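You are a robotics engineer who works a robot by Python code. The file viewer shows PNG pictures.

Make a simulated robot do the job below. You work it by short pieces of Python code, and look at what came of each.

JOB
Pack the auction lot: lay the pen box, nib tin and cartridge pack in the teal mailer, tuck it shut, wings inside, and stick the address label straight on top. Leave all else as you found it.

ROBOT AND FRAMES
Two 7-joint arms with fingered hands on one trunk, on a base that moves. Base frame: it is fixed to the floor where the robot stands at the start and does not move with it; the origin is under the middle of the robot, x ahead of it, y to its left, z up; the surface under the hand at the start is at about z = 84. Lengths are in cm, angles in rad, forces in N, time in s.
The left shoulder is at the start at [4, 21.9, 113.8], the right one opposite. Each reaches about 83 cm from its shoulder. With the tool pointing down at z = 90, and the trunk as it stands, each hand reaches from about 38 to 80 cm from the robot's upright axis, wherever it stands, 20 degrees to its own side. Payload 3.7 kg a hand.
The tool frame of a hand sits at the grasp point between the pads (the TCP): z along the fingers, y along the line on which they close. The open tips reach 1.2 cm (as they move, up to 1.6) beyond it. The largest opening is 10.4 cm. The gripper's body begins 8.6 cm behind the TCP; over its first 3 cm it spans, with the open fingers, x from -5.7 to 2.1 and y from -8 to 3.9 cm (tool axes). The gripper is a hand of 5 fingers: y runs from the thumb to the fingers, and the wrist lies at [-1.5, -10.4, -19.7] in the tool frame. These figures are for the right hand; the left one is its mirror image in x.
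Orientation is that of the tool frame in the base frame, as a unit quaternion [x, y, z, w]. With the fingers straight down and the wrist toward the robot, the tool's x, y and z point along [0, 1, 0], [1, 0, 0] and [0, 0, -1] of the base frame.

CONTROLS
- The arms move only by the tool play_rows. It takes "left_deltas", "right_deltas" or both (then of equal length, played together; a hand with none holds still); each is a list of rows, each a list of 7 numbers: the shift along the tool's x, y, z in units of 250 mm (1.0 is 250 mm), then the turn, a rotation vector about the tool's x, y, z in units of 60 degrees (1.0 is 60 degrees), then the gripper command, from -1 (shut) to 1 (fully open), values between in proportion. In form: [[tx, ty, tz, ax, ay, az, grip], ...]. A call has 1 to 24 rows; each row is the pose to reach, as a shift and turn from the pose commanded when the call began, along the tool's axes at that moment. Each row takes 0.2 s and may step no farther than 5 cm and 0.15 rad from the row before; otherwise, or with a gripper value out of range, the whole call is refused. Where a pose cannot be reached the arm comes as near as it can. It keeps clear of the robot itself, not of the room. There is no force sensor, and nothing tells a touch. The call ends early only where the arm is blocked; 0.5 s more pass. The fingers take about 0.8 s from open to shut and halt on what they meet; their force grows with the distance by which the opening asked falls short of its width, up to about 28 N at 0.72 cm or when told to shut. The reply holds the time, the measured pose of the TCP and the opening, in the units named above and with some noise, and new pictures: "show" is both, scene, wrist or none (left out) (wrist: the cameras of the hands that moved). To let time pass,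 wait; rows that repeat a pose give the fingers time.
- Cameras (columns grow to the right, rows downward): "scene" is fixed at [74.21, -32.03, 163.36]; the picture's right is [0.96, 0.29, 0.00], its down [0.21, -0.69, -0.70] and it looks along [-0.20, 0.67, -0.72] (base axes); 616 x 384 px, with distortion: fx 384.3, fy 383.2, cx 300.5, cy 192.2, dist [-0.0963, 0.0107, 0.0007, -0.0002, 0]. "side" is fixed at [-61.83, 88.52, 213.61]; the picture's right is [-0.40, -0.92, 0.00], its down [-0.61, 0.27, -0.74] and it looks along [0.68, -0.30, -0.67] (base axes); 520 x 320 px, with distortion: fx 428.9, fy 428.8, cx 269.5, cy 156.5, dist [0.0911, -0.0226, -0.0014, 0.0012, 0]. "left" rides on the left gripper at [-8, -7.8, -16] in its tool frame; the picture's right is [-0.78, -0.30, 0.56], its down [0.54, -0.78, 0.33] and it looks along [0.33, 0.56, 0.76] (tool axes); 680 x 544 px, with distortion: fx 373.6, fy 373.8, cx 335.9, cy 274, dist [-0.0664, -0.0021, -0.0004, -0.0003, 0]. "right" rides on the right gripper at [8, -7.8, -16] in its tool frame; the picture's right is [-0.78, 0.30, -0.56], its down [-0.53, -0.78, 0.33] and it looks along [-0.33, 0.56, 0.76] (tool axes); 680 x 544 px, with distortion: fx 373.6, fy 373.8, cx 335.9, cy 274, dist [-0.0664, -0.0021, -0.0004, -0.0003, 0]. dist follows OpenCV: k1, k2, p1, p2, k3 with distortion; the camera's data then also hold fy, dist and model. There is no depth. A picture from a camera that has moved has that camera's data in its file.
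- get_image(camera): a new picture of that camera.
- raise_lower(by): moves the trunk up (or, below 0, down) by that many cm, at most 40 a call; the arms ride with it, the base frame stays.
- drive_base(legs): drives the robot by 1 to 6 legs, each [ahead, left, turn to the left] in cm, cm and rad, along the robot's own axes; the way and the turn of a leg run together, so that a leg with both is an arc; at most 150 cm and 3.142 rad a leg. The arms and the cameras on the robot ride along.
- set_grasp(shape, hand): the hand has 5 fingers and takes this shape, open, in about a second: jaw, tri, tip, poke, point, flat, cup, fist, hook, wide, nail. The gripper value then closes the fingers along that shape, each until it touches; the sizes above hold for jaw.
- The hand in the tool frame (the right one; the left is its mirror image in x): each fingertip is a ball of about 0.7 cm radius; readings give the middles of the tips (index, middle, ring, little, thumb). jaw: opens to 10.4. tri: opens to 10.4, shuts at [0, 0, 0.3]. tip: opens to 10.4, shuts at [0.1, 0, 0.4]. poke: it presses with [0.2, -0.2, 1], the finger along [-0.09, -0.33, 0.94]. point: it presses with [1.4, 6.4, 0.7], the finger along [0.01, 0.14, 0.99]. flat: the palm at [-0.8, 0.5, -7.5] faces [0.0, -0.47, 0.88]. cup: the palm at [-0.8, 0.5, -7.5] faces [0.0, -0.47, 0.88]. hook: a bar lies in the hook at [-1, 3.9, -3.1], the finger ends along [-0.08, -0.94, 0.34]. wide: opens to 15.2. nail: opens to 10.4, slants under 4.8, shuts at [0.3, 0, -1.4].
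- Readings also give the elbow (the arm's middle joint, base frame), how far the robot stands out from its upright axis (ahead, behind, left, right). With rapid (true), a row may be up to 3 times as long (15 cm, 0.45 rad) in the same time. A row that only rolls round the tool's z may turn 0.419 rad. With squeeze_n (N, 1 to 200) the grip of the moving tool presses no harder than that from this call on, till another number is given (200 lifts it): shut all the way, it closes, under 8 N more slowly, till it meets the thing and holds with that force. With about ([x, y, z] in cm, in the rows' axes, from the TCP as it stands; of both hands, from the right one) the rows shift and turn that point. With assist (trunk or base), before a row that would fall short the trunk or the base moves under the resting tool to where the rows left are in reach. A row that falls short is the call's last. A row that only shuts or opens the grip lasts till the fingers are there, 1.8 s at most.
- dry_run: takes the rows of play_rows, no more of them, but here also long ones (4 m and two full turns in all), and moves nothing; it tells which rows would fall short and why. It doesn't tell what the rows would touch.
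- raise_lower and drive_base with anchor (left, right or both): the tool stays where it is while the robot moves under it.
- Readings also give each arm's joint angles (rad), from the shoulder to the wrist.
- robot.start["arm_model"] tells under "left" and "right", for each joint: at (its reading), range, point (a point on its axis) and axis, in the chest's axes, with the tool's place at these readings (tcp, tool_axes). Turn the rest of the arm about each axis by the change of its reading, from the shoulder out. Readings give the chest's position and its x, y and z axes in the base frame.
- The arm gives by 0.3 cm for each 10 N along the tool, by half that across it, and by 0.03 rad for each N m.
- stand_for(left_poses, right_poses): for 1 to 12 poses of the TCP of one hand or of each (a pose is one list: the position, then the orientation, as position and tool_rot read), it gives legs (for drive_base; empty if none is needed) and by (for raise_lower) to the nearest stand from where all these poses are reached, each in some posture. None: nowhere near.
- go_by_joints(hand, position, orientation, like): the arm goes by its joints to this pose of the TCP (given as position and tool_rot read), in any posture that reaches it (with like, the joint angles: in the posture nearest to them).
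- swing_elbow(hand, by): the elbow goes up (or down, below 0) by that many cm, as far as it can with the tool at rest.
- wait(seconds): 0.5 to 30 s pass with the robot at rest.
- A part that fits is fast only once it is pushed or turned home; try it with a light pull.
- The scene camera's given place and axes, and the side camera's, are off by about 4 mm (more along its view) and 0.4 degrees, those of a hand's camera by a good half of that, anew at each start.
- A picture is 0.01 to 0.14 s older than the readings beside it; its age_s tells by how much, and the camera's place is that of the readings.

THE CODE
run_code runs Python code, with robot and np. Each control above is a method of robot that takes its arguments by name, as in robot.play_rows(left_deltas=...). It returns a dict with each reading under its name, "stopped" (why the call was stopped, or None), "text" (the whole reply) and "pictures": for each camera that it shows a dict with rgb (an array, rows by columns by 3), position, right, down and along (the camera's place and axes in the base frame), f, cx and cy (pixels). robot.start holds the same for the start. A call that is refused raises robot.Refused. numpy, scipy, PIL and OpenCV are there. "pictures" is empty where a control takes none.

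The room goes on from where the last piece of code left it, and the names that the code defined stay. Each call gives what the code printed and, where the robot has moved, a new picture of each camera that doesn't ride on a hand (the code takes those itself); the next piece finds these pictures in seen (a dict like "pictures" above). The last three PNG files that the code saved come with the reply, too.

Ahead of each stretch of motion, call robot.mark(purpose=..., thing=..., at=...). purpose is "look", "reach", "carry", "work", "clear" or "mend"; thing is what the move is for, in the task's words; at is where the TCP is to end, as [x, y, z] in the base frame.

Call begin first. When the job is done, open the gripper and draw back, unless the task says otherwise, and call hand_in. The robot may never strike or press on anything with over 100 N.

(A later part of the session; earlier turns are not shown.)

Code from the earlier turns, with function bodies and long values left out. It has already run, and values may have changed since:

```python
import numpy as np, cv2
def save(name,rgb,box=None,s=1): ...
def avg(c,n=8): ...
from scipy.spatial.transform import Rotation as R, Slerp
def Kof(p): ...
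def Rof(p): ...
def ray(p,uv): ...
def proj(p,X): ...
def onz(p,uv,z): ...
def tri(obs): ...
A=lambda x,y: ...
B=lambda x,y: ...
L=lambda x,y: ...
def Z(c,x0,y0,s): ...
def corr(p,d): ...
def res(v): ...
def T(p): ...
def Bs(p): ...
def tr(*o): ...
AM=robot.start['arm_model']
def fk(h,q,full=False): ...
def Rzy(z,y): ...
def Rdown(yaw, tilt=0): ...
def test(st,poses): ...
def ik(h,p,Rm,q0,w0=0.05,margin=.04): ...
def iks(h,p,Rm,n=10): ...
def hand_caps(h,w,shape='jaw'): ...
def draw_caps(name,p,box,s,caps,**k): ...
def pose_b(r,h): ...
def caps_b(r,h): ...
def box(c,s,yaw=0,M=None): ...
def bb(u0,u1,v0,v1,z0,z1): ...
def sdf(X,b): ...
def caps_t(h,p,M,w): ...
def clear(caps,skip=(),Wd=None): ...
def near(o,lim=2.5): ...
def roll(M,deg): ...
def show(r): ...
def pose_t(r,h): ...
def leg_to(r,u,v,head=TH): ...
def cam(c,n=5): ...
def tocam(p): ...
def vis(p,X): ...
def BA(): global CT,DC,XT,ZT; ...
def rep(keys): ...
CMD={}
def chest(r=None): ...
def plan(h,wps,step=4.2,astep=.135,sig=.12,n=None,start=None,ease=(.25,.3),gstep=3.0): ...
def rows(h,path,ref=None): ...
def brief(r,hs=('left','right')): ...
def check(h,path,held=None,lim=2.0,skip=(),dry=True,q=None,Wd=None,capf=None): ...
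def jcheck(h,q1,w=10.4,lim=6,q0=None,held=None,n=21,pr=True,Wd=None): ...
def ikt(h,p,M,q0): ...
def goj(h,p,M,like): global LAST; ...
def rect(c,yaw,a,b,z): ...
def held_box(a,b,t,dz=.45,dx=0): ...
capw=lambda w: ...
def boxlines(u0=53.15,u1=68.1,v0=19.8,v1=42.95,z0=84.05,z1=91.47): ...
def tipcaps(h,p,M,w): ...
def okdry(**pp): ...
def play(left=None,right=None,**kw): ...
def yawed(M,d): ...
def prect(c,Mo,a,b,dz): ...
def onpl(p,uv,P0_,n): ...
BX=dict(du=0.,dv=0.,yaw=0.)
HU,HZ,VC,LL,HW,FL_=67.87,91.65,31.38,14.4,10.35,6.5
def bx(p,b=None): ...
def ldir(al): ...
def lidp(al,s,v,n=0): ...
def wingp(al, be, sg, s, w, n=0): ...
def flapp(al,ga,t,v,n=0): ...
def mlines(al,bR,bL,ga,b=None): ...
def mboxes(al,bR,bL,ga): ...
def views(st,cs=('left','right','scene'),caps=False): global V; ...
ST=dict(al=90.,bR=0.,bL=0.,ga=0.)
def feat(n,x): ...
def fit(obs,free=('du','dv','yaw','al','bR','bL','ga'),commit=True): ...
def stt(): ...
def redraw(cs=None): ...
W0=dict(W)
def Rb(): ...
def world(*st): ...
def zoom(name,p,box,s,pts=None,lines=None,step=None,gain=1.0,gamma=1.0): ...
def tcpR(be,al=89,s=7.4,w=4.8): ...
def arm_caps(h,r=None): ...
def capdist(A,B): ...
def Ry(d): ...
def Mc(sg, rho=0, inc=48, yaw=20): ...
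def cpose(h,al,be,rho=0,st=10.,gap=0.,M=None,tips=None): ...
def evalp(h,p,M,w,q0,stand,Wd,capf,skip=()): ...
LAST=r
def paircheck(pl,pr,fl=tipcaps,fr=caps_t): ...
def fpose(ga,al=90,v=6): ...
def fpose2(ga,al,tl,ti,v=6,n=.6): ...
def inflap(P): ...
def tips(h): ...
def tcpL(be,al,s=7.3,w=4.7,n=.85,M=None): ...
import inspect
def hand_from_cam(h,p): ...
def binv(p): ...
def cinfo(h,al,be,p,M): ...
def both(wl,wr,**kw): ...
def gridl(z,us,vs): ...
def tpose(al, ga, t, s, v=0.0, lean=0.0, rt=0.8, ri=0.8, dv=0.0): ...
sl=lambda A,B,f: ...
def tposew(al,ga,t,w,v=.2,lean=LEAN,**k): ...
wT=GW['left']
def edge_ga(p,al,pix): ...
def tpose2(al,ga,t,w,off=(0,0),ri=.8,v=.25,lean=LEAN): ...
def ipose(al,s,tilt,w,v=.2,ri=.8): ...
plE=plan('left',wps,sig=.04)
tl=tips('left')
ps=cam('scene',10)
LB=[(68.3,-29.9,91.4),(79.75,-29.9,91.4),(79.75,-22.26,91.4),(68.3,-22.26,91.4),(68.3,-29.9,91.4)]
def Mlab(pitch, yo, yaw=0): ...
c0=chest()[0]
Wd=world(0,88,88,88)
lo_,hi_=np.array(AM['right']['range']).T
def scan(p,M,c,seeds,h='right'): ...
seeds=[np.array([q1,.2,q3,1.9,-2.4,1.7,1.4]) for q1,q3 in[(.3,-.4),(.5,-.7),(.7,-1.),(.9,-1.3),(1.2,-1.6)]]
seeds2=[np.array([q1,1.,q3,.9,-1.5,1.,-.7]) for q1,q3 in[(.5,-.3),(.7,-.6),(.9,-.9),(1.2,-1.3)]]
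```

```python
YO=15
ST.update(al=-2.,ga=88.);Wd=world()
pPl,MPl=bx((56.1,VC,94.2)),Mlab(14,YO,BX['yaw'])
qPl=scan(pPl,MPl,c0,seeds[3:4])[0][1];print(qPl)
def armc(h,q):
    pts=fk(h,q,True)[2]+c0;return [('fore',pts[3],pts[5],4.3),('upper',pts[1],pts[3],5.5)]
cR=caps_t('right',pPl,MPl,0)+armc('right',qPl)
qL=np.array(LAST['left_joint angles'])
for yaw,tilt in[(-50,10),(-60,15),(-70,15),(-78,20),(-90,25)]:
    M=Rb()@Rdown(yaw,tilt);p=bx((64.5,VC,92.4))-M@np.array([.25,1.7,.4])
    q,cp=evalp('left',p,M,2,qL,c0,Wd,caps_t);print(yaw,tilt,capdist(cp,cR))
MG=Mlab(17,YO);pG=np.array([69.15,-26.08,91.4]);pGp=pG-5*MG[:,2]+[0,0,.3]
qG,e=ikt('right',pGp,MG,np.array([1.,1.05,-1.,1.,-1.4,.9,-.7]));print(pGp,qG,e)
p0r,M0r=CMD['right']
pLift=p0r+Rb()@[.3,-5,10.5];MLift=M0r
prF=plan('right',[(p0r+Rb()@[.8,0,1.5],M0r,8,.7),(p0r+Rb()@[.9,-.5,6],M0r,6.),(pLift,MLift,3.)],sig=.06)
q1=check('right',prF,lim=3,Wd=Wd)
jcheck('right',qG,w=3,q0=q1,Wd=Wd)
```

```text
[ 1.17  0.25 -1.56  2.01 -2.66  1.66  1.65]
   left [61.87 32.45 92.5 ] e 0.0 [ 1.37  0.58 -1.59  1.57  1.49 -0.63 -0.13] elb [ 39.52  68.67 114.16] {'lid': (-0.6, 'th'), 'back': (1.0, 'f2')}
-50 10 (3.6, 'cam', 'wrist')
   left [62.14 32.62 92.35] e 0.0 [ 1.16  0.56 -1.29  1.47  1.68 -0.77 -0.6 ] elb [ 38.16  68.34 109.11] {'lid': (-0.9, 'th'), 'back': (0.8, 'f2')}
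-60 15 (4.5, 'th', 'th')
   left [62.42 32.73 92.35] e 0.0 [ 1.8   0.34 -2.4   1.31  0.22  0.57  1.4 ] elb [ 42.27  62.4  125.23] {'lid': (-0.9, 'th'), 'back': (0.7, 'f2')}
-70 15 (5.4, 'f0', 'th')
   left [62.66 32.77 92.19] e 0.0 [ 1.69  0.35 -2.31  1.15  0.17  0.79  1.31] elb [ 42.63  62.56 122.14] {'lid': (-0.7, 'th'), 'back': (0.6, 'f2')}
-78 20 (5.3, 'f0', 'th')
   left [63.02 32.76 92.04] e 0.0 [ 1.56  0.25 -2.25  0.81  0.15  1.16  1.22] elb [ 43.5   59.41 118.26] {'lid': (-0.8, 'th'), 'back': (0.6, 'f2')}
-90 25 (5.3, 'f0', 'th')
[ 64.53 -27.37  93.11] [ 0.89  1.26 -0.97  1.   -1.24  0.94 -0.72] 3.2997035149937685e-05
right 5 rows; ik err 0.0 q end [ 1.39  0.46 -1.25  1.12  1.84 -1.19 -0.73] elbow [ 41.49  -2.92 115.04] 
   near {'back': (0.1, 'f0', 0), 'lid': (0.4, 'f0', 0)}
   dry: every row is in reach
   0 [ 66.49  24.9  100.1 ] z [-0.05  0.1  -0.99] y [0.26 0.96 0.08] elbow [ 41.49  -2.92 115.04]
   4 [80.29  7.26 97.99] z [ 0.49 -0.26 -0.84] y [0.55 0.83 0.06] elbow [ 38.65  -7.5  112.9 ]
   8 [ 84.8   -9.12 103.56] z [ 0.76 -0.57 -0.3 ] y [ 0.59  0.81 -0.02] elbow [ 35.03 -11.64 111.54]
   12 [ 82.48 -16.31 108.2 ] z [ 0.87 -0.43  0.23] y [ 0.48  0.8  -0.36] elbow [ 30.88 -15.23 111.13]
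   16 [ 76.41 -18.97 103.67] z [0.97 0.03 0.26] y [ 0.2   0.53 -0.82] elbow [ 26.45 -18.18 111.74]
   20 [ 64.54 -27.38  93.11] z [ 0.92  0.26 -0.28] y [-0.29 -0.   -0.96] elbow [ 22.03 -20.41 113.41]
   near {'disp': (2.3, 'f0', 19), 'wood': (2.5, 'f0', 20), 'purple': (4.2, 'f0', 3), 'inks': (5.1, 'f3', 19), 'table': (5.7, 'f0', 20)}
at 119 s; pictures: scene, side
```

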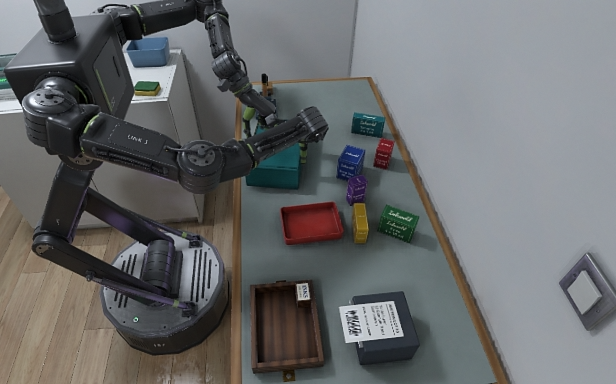

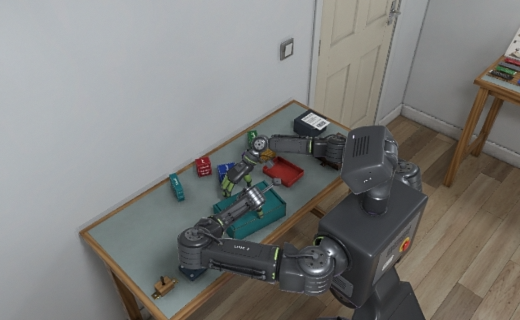

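```python
W0['label']=(np.array([74.03,-26.08,91.4]),np.array([5.74,3.83,.05]),np.eye(3));Wd=world()
for pL_,pE in[((62,18,101),(61,-28.3,96)),((58,14,101),(60,-28.5,96.5)),((58,14,101),(62,-28,95.5))]:
    ML_=Rb()@Rdown(75,12)
    qa,e=ikt('right',pL_,ML_,q1);qb,e2=ikt('right',pE,MG,np.array([.95,1.15,-1.,1.1,-1.3,.9,-.7]));print(pL_,pE,qa,qb,e,e2)
    jcheck('right',qb,w=3,q0=qa,Wd=Wd,n=41,pr=False,lim=8)
    P_=np.array([fk('right',qa+t*(qb-qa))[0]+c0 for t in np.linspace(0,1,9)]);print(P_.round(0).tolist())
```

```text
(62, 18, 101) (61, -28.3, 96) [ 1.28  0.86 -1.21  1.64  1.73 -0.93 -0.46] [ 0.87  1.42 -1.    1.15 -1.15  0.93 -0.7 ] 0.00014354885061537332 4.2603285244070475e-05
   near {'label': (5.2, 'f0', 38), 'wood': (5.4, 'f0', 40), 'disp': (6.9, 'f0', 37)}
[[62.0, 18.0, 101.0], [71.0, 9.0, 101.0], [76.0, -1.0, 104.0], [78.0, -9.0, 108.0], [77.0, -14.0, 111.0], [75.0, -16.0, 111.0], [72.0, -18.0, 108.0], [68.0, -22.0, 102.0], [61.0, -29.0, 96.0]]
(58, 14, 101) (60, -28.5, 96.5) [ 1.24  1.04 -1.18  1.79  1.79 -0.92 -0.49] [ 0.87  1.46 -1.02  1.18 -1.12  0.92 -0.71] 0.00016566750522003888 4.285754038712272e-05
   near {'wood': (5.9, 'f0', 40), 'label': (6.5, 'f0', 38)}
[[58.0, 14.0, 101.0], [67.0, 5.0, 101.0], [72.0, -4.0, 104.0], [75.0, -11.0, 108.0], [74.0, -15.0, 111.0], [73.0, -17.0, 112.0], [70.0, -19.0, 109.0], [66.0, -22.0, 103.0], [60.0, -29.0, 97.0]]
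(58, 14, 101) (62, -28, 95.5) [ 1.24  1.04 -1.18  1.79  1.79 -0.92 -0.49] [ 0.88  1.38 -0.99  1.12 -1.18  0.94 -0.7 ] 0.00016566750522003888 2.9436032877878894e-05
   near {'label': (4.6, 'f0', 38), 'wood': (4.9, 'f0', 40), 'disp': (6.4, 'f0', 37), 'inks': (7.8, 'f3', 39)}
[[58.0, 14.0, 101.0], [67.0, 5.0, 102.0], [73.0, -4.0, 105.0], [75.0, -11.0, 109.0], [75.0, -15.0, 112.0], [74.0, -17.0, 112.0], [72.0, -18.0, 109.0], [68.0, -22.0, 102.0], [62.0, -28.0, 96.0]]
at 119 s; pictures: none, as the robot has not moved
```

```python
ML_=Rb()@Rdown(75,12);pL_=np.array([60.,15,101])
prF=plan('right',[(p0r+Rb()@[.9,0,1.5],M0r,8,.7),(p0r+Rb()@[.7,-1.,6.5],sl(M0r,ML_,.2),6.5),(pL_,ML_,2.6)],sig=.07)
p0,M0=CMD['left'];MW=Rb()@Rdown(-55,15);pW=bx((61.5,40,99))
plF=plan('left',[(p0+[0,0,2.2],M0,wT,.6),(p0+Rb()@[1.5,2.5,5.5],sl(M0,MW,.3),wT),(pW,MW,wT)],sig=.07)
check('right',prF,lim=3,Wd=Wd);check('left',plF,lim=3,Wd=Wd,capf=tipcaps);paircheck(plF,prF)
print([near(clear(caps_t('right',p,M,w),(),Wd),1.5) for p,M,w in prF])
robot.mark(purpose='clear',thing='teal mailer',at=Bs(pL_).tolist())
r=play(left=plF,right=prF)
ST.update(al=0.)
views(stt(),cs=('left','right','scene'))
```

```text
right 8 rows; ik err 0.0 q end [ 1.26  0.97 -1.19  1.71  1.79 -0.93 -0.5 ] elbow [ 31.44 -15.7  114.3 ] 
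   near {'back': (0.0, 'f0', 0), 'lid': (0.3, 'f0', 0)}
   dry: every row is in reach
left 11 rows; ik err 0.0 q end [ 1.48  0.8  -1.58  1.61  1.96 -0.67 -0.59] elbow [ 35.69  74.51 117.67] 
   near {'lid': (0.6, 'f0', 0), 'front': (1.1, 'th', 0), 'flap': (1.5, 'th', 0)}
   dry: every row is in reach
pair [6.1, 6.6, 6.3, 5.8, 7.8, 11.3, 14.4, 15.9, 16.6, 17.1, 17.3]
[{'back': (0.0, 'f0'), 'lid': (0.3, 'f0')}, {'back': (0.8, 'th'), 'lid': (0.9, 'th')}, {}, {}, {}, {}, {}, {}]
t 121.7 stopped: None
left [61.82 40.21 98.98] err [ 0.06  0.12 -0.02] rot err [-0.12  0.04  0.5 ] w 5.41 elbow [ 35.56  74.83 118.67] q [1.532, 0.803, -1.651, 1.627, 1.997, -0.632, -0.59]
   tips [[63.19, 37.12, 99.51], [61.94, 42.08, 103.41], [63.25, 43.15, 104.25], [64.18, 44.03, 104.73], [60.57, 43.11, 97.83]]
right [ 59.8   15.07 101.01] err [-0.2   0.07  0.01] rot err [0.08 0.03 0.25] w 2.58 elbow [ 31.11 -15.72 114.63] q [1.276, 0.979, -1.215, 1.724, 1.796, -0.92, -0.499]
   tips [[60.19, 17.14, 101.05], [61.65, 16.38, 101.14], [63.17, 15.66, 101.45], [64.49, 14.85, 102.62], [58.93, 13.38, 100.35]]
at 122 s; pictures: scene, side, a.png, b.png, c.png
```

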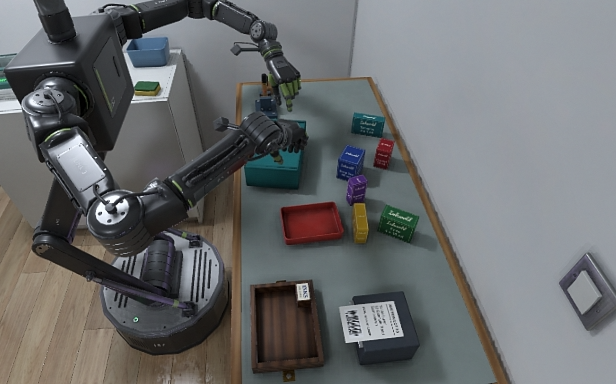

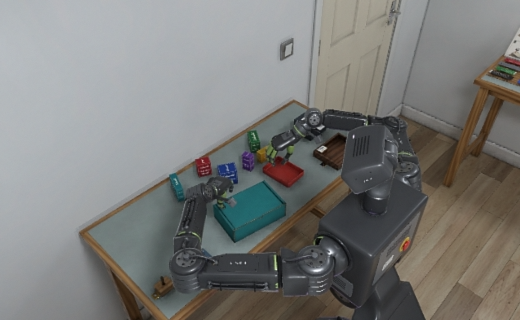

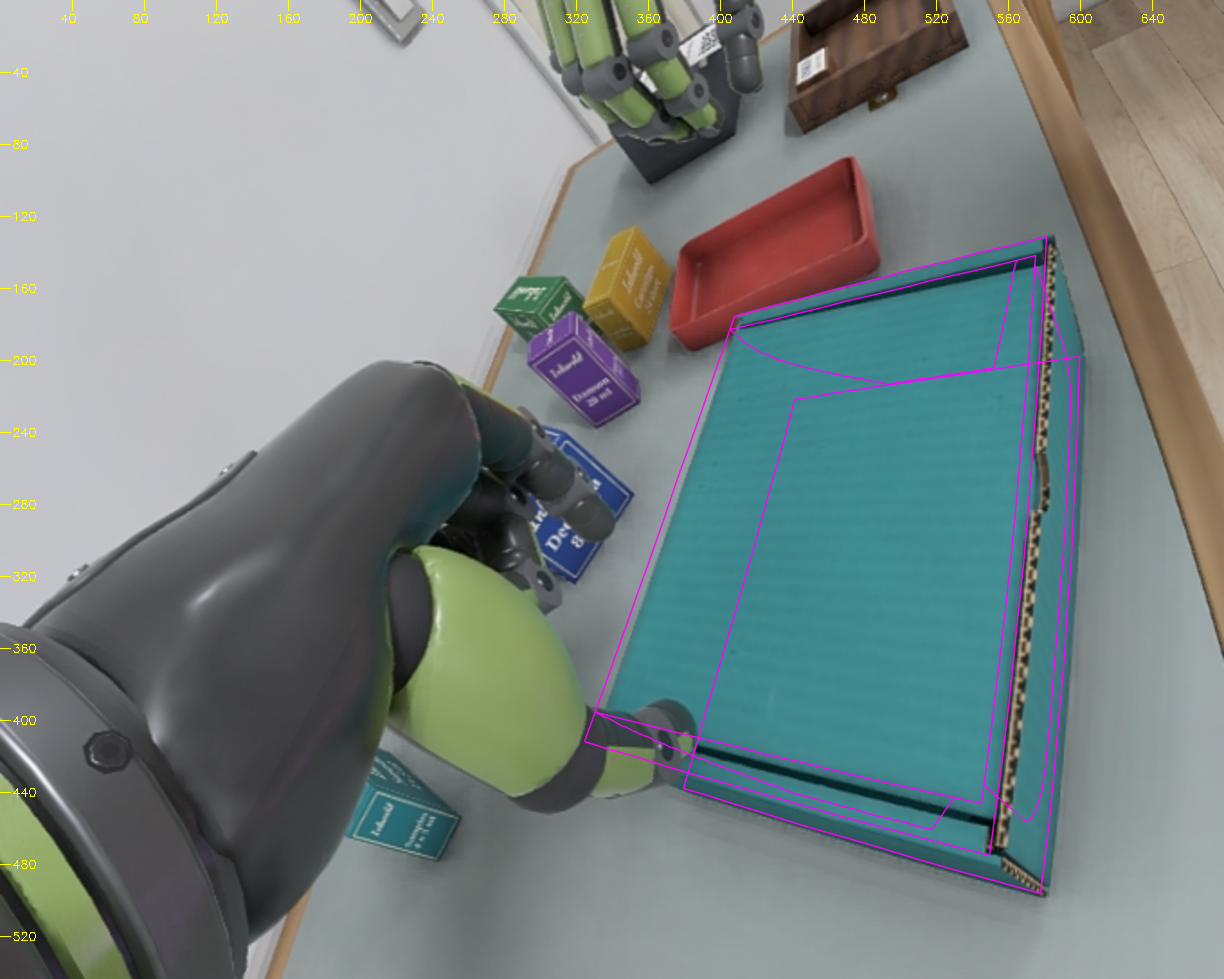

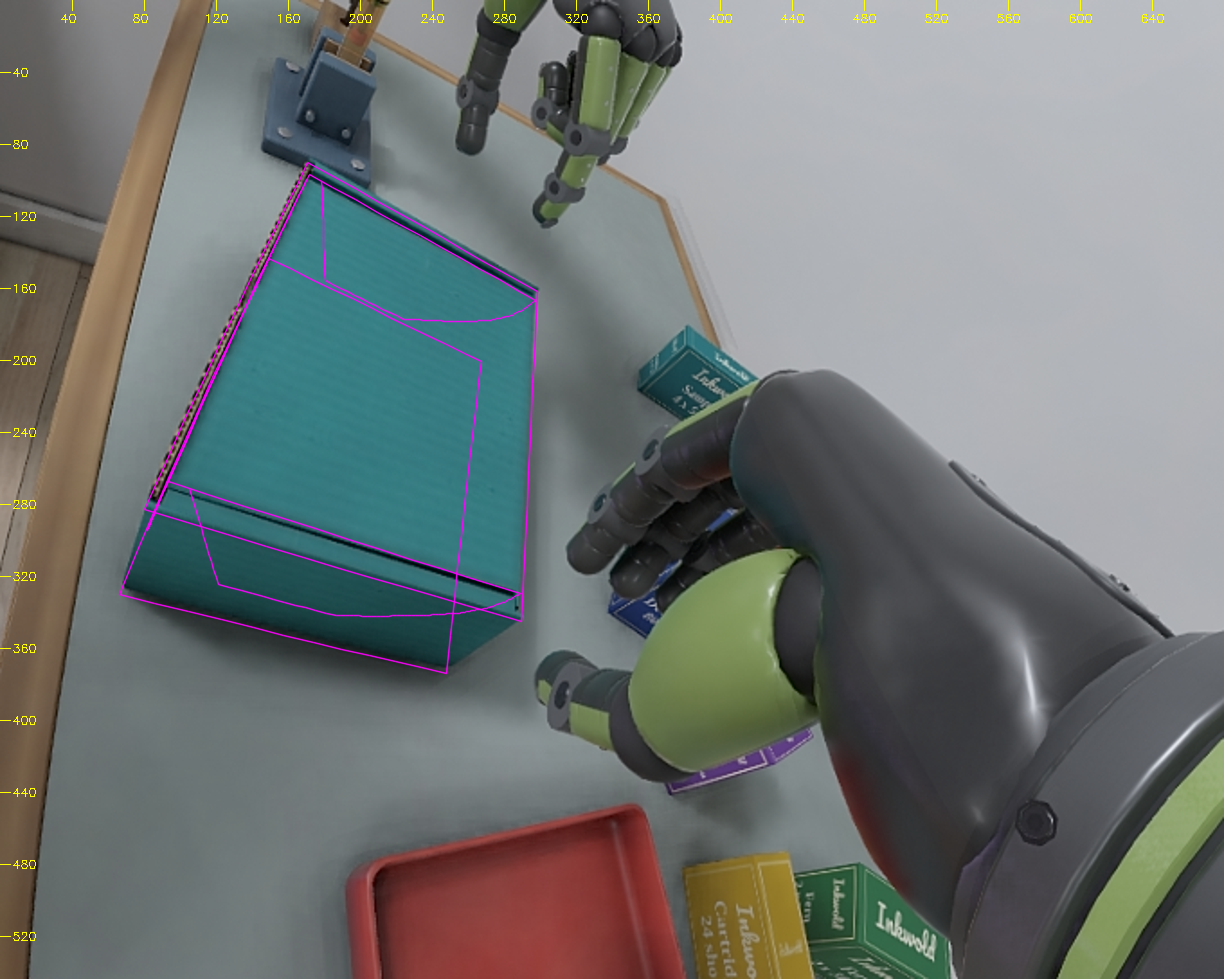

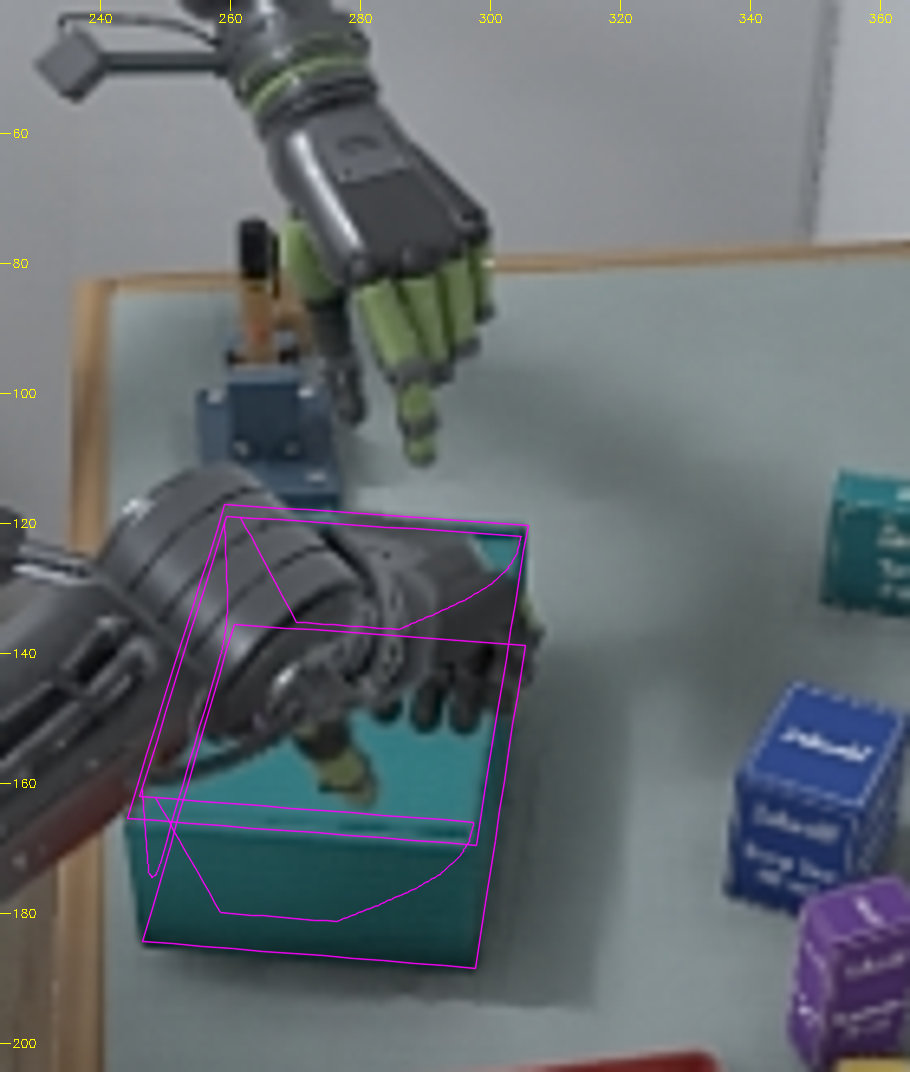

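```python
x=fit({'left':[('FR',(1054,236)),('FL',(994,853)),('BR',(737,319))],'right':[('FL',(308,162)),('FR',(146,507)),('BL',(538,289)),('BR',(521,620))]},free=('du','dv','yaw'))
pE=np.array([61.,-28.3,95.5]);qb,e2=ikt('right',pE,MG,np.array([.95,1.2,-1.,1.1,-1.3,.9,-.7]));print(qb,e2)
jcheck('right',qb,w=3,Wd=world(),n=41,pr=False,lim=8)
robot.mark(purpose='reach',thing='address label',at=Bs(pG).tolist())
r=goj('right',pE,MG,qb)
pr_=cam('right',6)
zoom('a.png',pr_,(0,0,680,544),1.8,gamma=.85,step=40,lines=[LB])
zoom('b.png',cam('scene',6),(200,200,440,384),5,gamma=.8,step=20,lines=[LB])
```

```text
{'du': -1.54, 'dv': 0.5, 'yaw': -11.9, 'al': 0.0, 'bR': 88.0, 'bL': 88.0, 'ga': 88.0} res mm [3.2 1.9 2.2 0.9 1.3 1.5 0.4]
[ 0.87  1.42 -1.01  1.15 -1.14  0.92 -0.71] 3.089552850835842e-05
   near {'wood': (4.9, 'f0', 40), 'label': (5.0, 'f0', 38), 'disp': (6.8, 'f0', 37), 'inks': (7.9, 'f3', 39)}
t 126.1 stopped: None
right [ 60.97 -28.27  95.33] err [-0.03  0.03 -0.17] rot err [-0.05  0.01  0.13] w 2.59 elbow [ 17.91 -21.61 116.01] q [0.935, 1.424, -1.087, 1.148, -1.121, 0.916, -0.716]
   tips [[60.89, -28.73, 93.28], [60.51, -27.15, 93.35], [59.67, -25.62, 93.54], [58.17, -24.44, 93.88], [61.89, -28.19, 97.3]]
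at 126 s; pictures: scene, side, a.png, b.png
```

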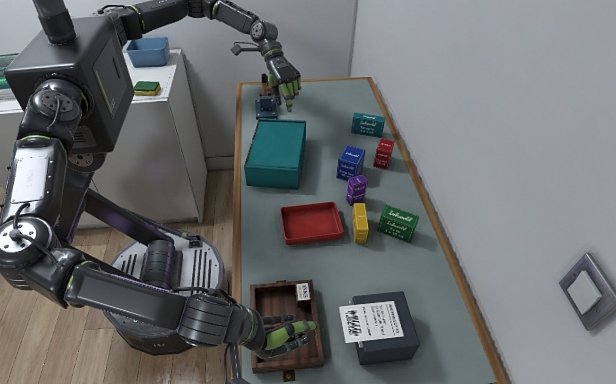

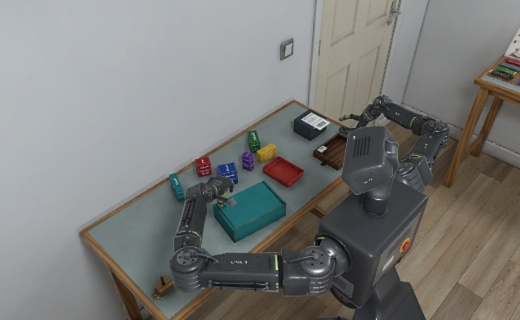

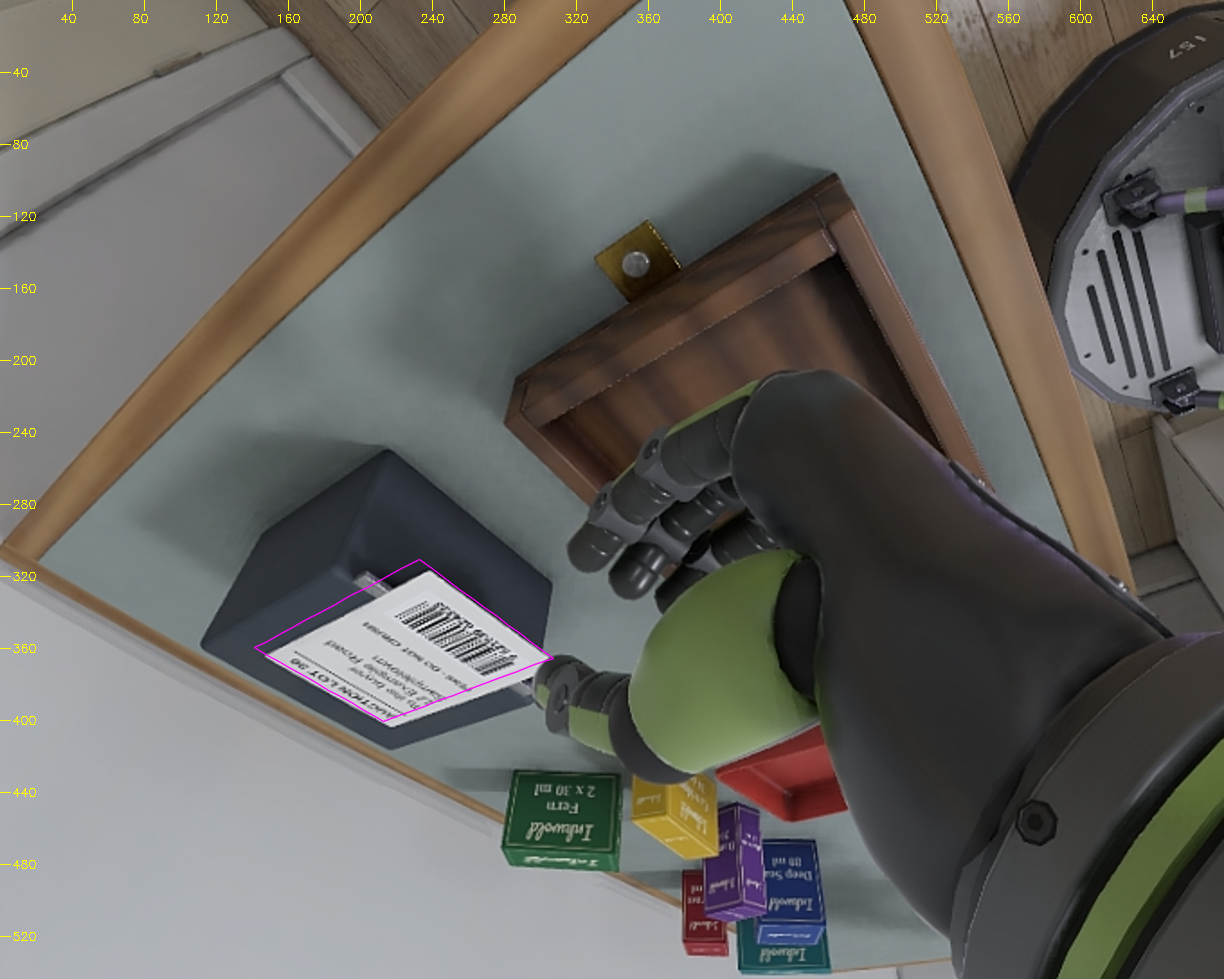

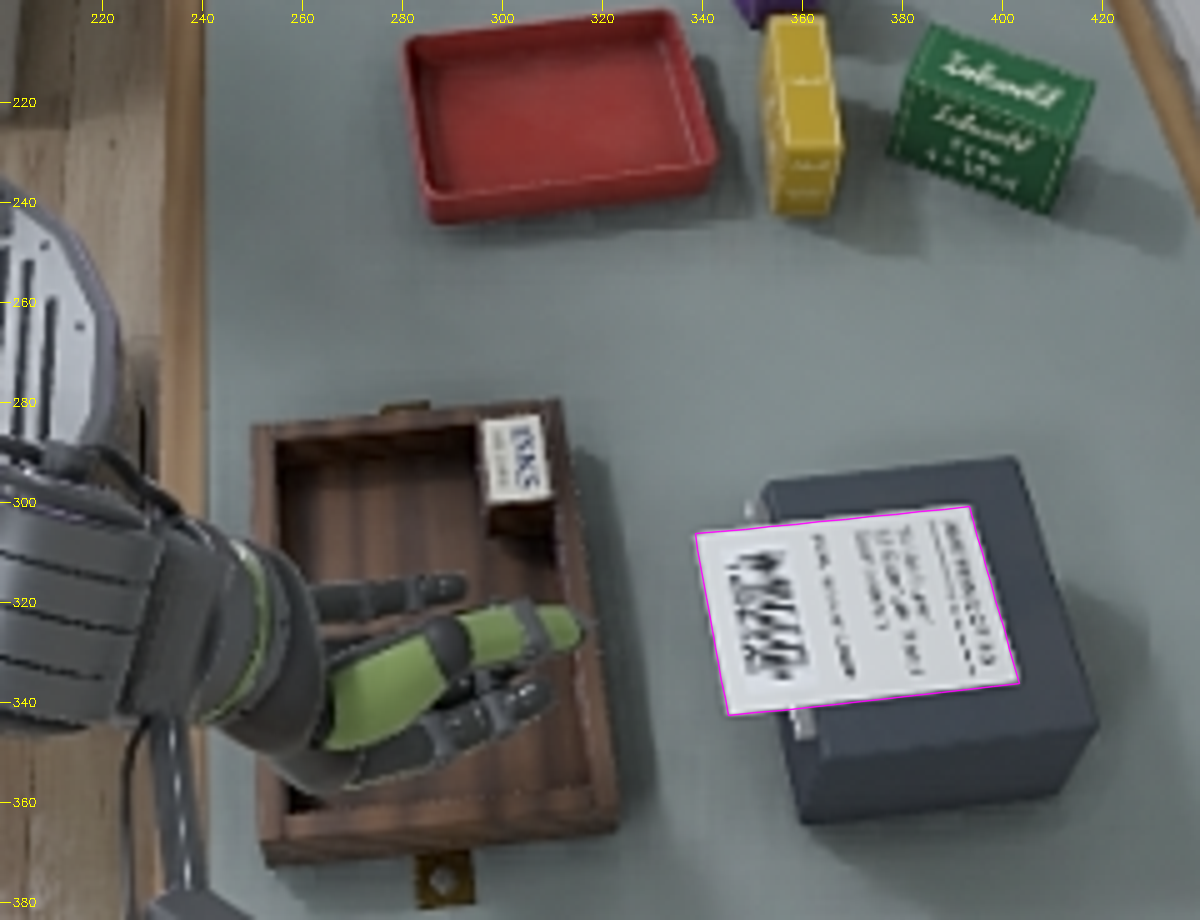

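```python
zoom('a.png',pr_,(100,240,330,430),5.5,gamma=.85,step=20)
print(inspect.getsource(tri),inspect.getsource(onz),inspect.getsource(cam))
print(pr_['position'],CMD['right'][0]+CMD['right'][1]@np.array([8,-7.8,-16]))
```

```text
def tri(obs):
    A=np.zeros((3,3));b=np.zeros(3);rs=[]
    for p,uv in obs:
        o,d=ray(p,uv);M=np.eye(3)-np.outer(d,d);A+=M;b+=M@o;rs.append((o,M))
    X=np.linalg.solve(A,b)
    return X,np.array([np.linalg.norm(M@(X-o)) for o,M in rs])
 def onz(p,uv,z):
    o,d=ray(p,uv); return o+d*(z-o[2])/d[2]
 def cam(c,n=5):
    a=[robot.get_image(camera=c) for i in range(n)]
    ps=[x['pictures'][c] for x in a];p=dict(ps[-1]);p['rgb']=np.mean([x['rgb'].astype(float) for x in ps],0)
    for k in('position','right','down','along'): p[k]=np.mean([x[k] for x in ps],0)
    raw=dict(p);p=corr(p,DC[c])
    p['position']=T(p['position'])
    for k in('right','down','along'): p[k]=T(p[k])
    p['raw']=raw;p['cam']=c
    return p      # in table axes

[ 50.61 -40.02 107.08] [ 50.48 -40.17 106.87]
at 126 s; pictures: a.png
```

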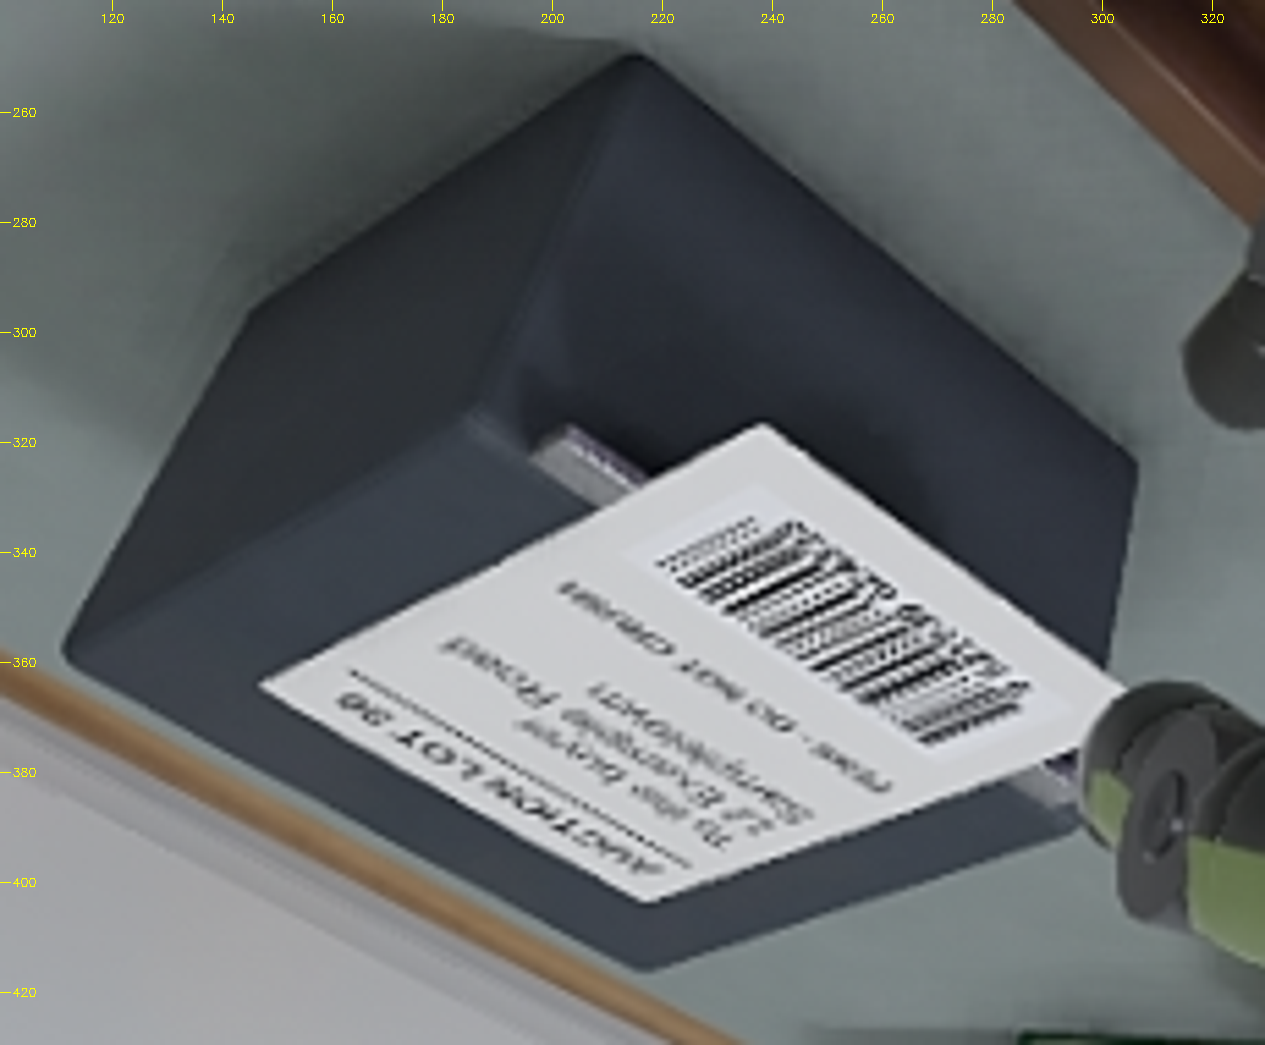

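```python
zz=lambda x,y:((x+.5)/5.5-.5+100,(y+.5)/5.5-.5+240)
def isect(a,b,c,d):
    a,b,c,d=map(lambda v:np.array(v,float),(a,b,c,d));t=np.linalg.solve(np.c_[b-a,c-d],c-a)[0];return a+t*(b-a)
nl=isect((764,421),(1125,686),(648,903),(1080,750));print(nl)
cr=[zz(764,421),zz(258,686),zz(648,903),zz(*nl)]
B=[onz(pr_,zz(*q),84.05) for q in[(636,50),(250,313),(1140,465)]];print(np.round(B,2))
for b,q in zip(B,[(466,412),(58,655)]):
    o,d=ray(pr_,zz(*q));t=(b[:2]-o[:2])@d[:2]/(d[:2]@d[:2]);print('top',o+t*d)
for z in(91.2,91.5,91.8,92.1):
    Q=np.array([onz(pr_,c,z) for c in cr]);print(z,Q[:,:2].round(2).tolist(),np.linalg.norm(Q-np.roll(Q,1,0),axis=1).round(2))
sc=proj(ps,np.array(LB[:4]))
for c,s_ in zip(cr,sc): print(tri([(pr_,c),(ps,s_)]))
print('bar',[onz(pr_,zz(*q),91.4).round(2) for q in[(568,425),(530,458),(1045,760),(1010,783)]])
print('wood',[onz(pr_,(x/1.8,y/1.8),87.3).round(2) for x,y in[(504,421),(848,188)]],[onz(pr_,(x/1.8,y/1.8),84.05).round(2) for x,y in[(515,381),(835,174)]])
tp=tips('right');print('tips in scene',proj(ps,tp[[0,4]]))
zoom('b.png',cam('scene',6),(270,300,340,360),14,gamma=.8,step=10,pts=tp)
```

```text
[1169.17  718.42]
[[ 71.83 -31.32  84.05]
 [ 82.6  -31.36  84.05]
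 [ 71.77 -19.57  84.05]]
top [ 71.85 -31.35  91.21]
top [ 82.59 -31.32  91.21]
91.2 [[68.65, -29.11], [80.38, -29.08], [80.31, -21.32], [68.64, -21.24]] [ 7.87 11.73  7.76 11.68]
91.5 [[68.31, -29.32], [79.82, -29.29], [79.75, -21.67], [68.3, -21.59]] [ 7.72 11.51  7.62 11.46]
91.8 [[67.97, -29.52], [79.25, -29.49], [79.19, -22.03], [67.95, -21.95]] [ 7.58 11.29  7.47 11.24]
92.1 [[67.63, -29.73], [78.69, -29.7], [78.63, -22.38], [67.61, -22.3]] [ 7.43 11.06  7.32 11.01]
(array([ 68.21, -29.68,  91.57]), array([0.28, 0.28]))
(array([ 79.69, -29.63,  91.5 ]), array([0.3, 0.3]))
(array([ 79.63, -22.05,  91.54]), array([0.27, 0.27]))
(array([ 68.11, -22.16,  91.72]), array([0.28, 0.28]))
bar [array([ 70.65, -30.56,  91.4 ]), array([ 71.63, -30.41,  91.4 ]), array([ 70.74, -21.55,  91.4 ]), array([ 71.66, -21.33,  91.4 ])]
wood [array([ 64.03, -30.84,  87.3 ]), array([ 50.18, -31.41,  87.3 ])] [array([ 64.42, -30.61,  84.05]), array([ 50.26, -30.65,  84.05])]
tips in scene [[305.88 336.68]
 [311.55 324.15]]
at 126 s; pictures: b.png
```

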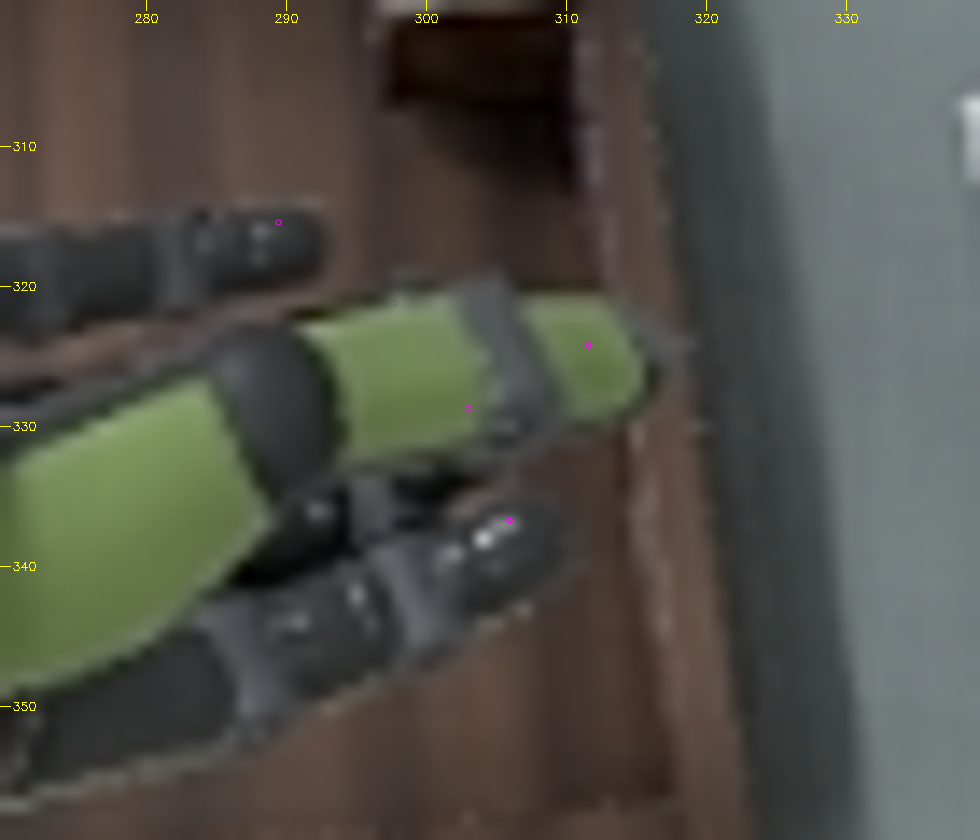

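```python
LB=[(68.3,-29.35,91.45),(79.8,-29.35,91.45),(79.8,-21.7,91.45),(68.3,-21.7,91.45),(68.3,-29.35,91.45)]
W0['label']=(np.array([74.05,-25.53,91.45]),np.array([5.75,3.83,.03]),np.eye(3))
W0['disp']=(np.array([77.2,-25.5,87.65]),np.array([5.4,5.9,3.6]),np.eye(3));W0['bar']=(np.array([71.2,-26,91.2]),np.array([.55,4.8,.2]),np.eye(3))
W0['wood']=(np.array([57.25,-21.7,85.7]),np.array([7.1,9.35,1.65]),np.eye(3));Wd=world()
MG=Mlab(14,YO);pG=np.array([69.25,-25.75,91.5])
prG=plan('right',[(pG+[-3.6,-.9,.75],MG,2.6),(pG,MG,2.6,.35)],sig=.1)
check('right',prG,lim=2,Wd=Wd)
for p,M,w in prG: print(p,near(clear(caps_t('right',p,M,w),(),Wd),1.5))
print('shut',[(pG+MG@np.array(t)).round(2) for t in([.6,.7,.4],[-1.1,.7,.4],[-2.7,.8,0],[0,-.8,.3])])
r=play(right=prG)
pr_=cam('right',6)
zoom('a.png',pr_,(140,220,440,460),4,gamma=.85,step=20,lines=[LB])
zoom('b.png',cam('scene',6),(290,280,420,370),8,gamma=.8,step=20)
```

```text
right 6 rows; ik err 0.0 q end [ 1.02  1.12 -1.1   0.85 -1.2   0.88 -0.78] elbow [ 26.16 -18.72 111.88] 
   near {'wood': (0.7, 'f0', 5), 'label': (0.9, 'f2', 4), 'bar': (1.2, 'th', 5), 'disp': (1.6, 'f0', 5)}
   dry: every row is in reach
[ 62.02 -27.94  94.79] {}
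[ 64.73 -26.99  92.94] {}
[ 66.64 -26.4   92.05] {'wood': (1.3, 'f0'), 'label': (1.3, 'f0')}
[ 67.98 -26.07  91.76] {'wood': (1.0, 'f0'), 'label': (1.0, 'f1')}
[ 68.93 -25.83  91.57] {'wood': (0.8, 'f0'), 'label': (0.9, 'f2'), 'bar': (1.4, 'th')}
[ 69.25 -25.75  91.5 ] {'wood': (0.7, 'f0'), 'label': (0.9, 'f2'), 'bar': (1.2, 'th')}
shut [array([ 69.61, -26.23,  90.69]), array([ 69.18, -24.58,  90.8 ]), array([ 68.38, -23.14,  90.89]), array([ 69.72, -25.67,  92.21])]
t 127.9 stopped: None
right [ 69.23 -25.99  91.55] err [-0.02 -0.24  0.05] rot err [-0.13  0.12  0.14] w 2.62 elbow [ 26.17 -18.08 111.3 ] q [0.981, 1.11, -1.007, 0.829, -1.253, 0.911, -0.785]
   tips [[69.25, -26.46, 89.49], [68.87, -24.87, 89.54], [68.02, -23.34, 89.69], [66.51, -22.16, 89.96], [70.05, -25.9, 93.56]]
at 128 s; pictures: scene, side, a.png, b.png
```

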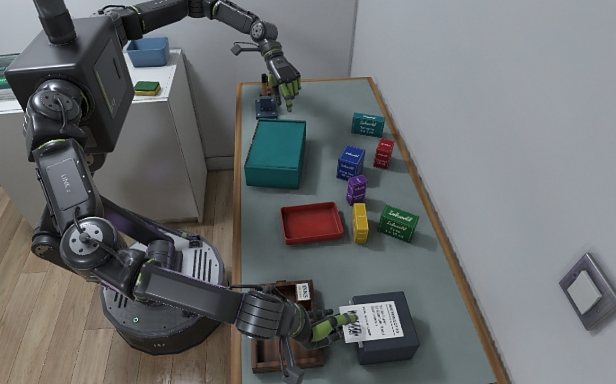

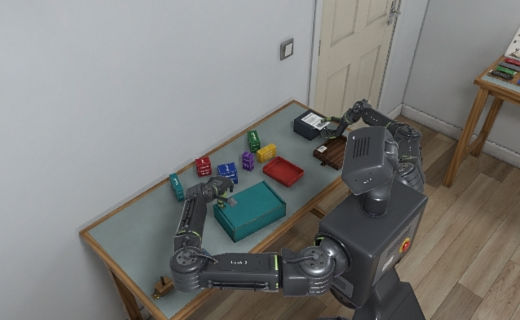

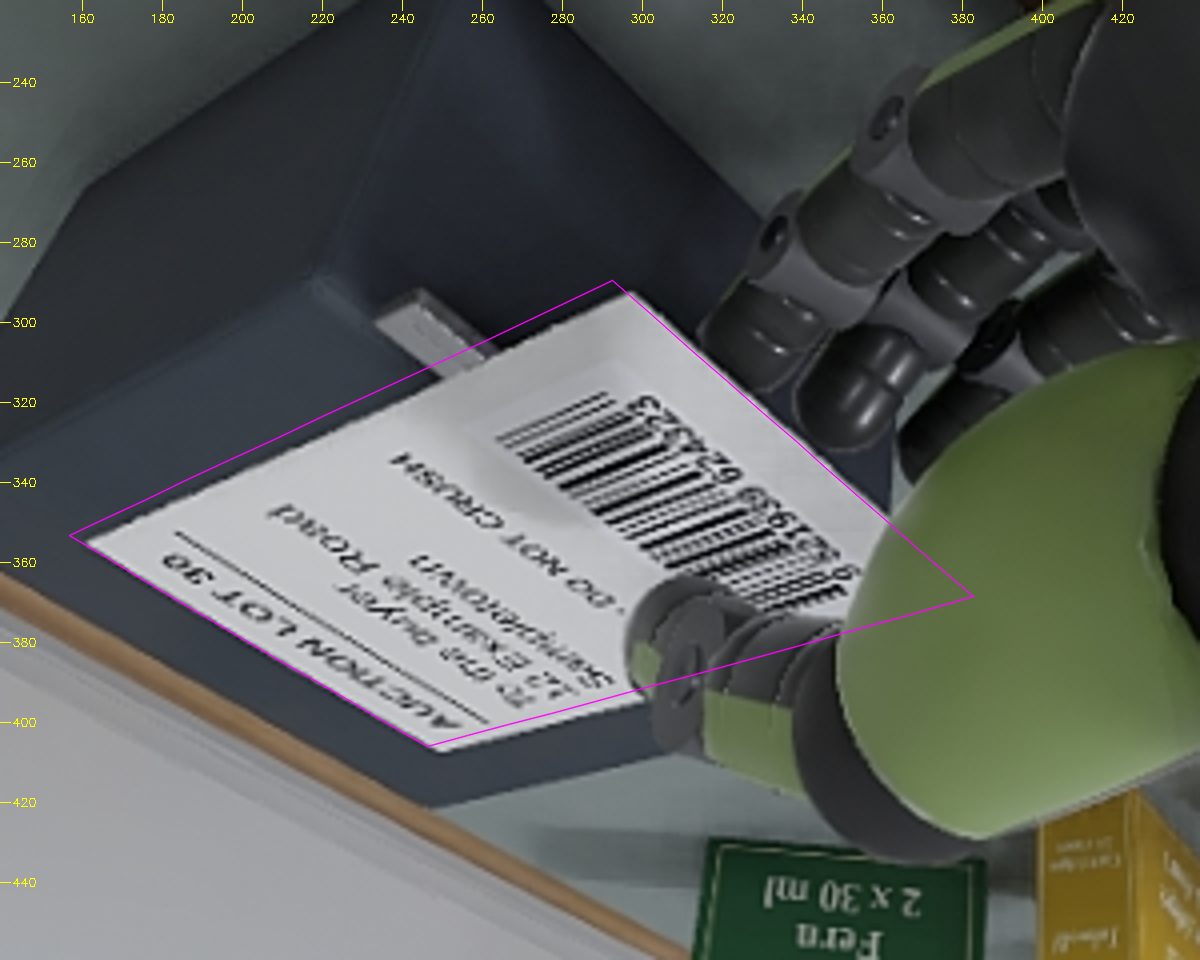

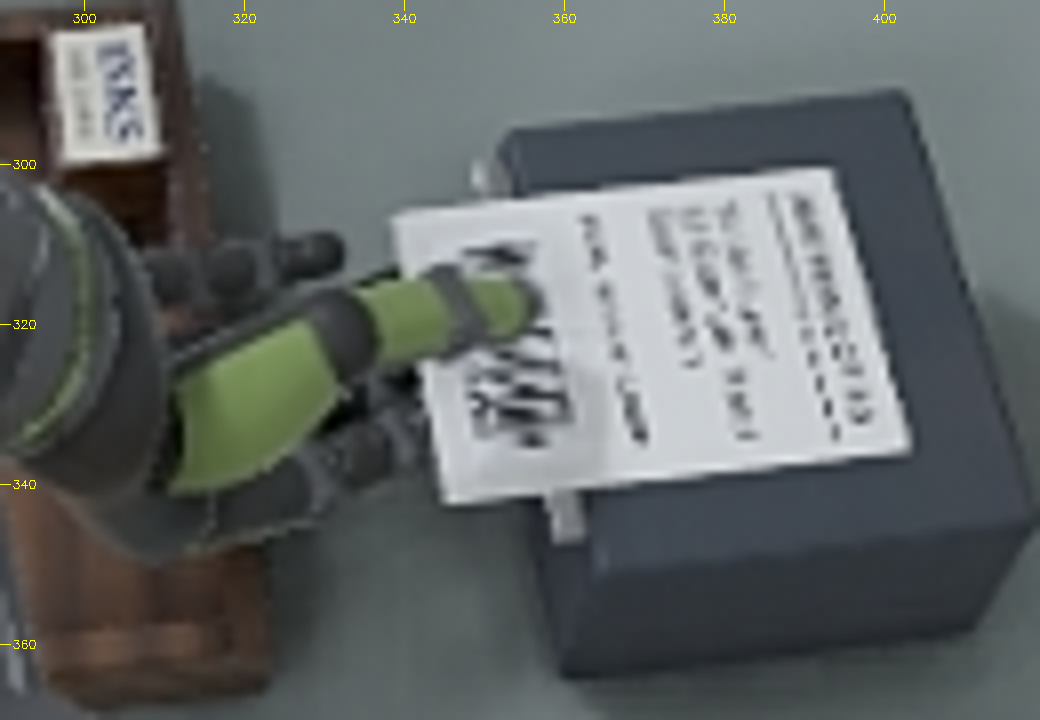

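```python
r=play(right=[(pG,MG,0.)],squeeze_n=12)
print(r['text'][:600])
pr_=cam('right',6)
zoom('a.png',pr_,(140,220,440,460),4,gamma=.85,step=20,lines=[LB])
zoom('b.png',cam('scene',6),(290,280,420,370),8,gamma=.8,step=20)
```

```text
t 130.0 stopped: None
right [ 69.44 -25.94  91.56] err [ 0.19 -0.19  0.06] rot err [-0.15  0.01  0.03] w 0.0 elbow [ 25.95 -18.07 111.33] q [0.979, 1.115, -1.007, 0.84, -1.257, 0.908, -0.777]
   tips [[69.91, -26.42, 91.06], [69.34, -24.7, 91.19], [68.78, -23.28, 91.76], [67.18, -22.26, 91.87], [69.82, -25.83, 92.31]]
time: 130.0
left_position: [41.51, 60.82, 98.9]
left_tool_rot: [0.914, 0.385, 0.049, 0.121]
left_grip_width: 5.41
left_shape: tip
left_fingertips: [[0.02, 3.4, 0.37], [0.86, -0.45, -4.71], [2.48, -0.67, -5.64], [3.69, -0.97, -6.22], [0.03, -3.35, 0.29]]
left_joint angles: [1.564, 0.801, -1.682, 1.625, 2.037, -0.628, -0.613]
left_elbow: [3.81, 82.63, 118.8]
right_position: [74.07, 2.87, 91.56]
right_tool_rot: [0.695, -0.365, 0.253, -0.564]
right_grip_width: 0.0
right_shape: jaw
right_fingertips: [[0.61, 0.37, 0.43], [-1.2, 0.38, 0.31], [-2.74, -0.04, 0.02], [-4.14, 0.24, -1.24], [-0.05, -0.82,
at 130 s; pictures: scene, side, a.png, b.png
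```

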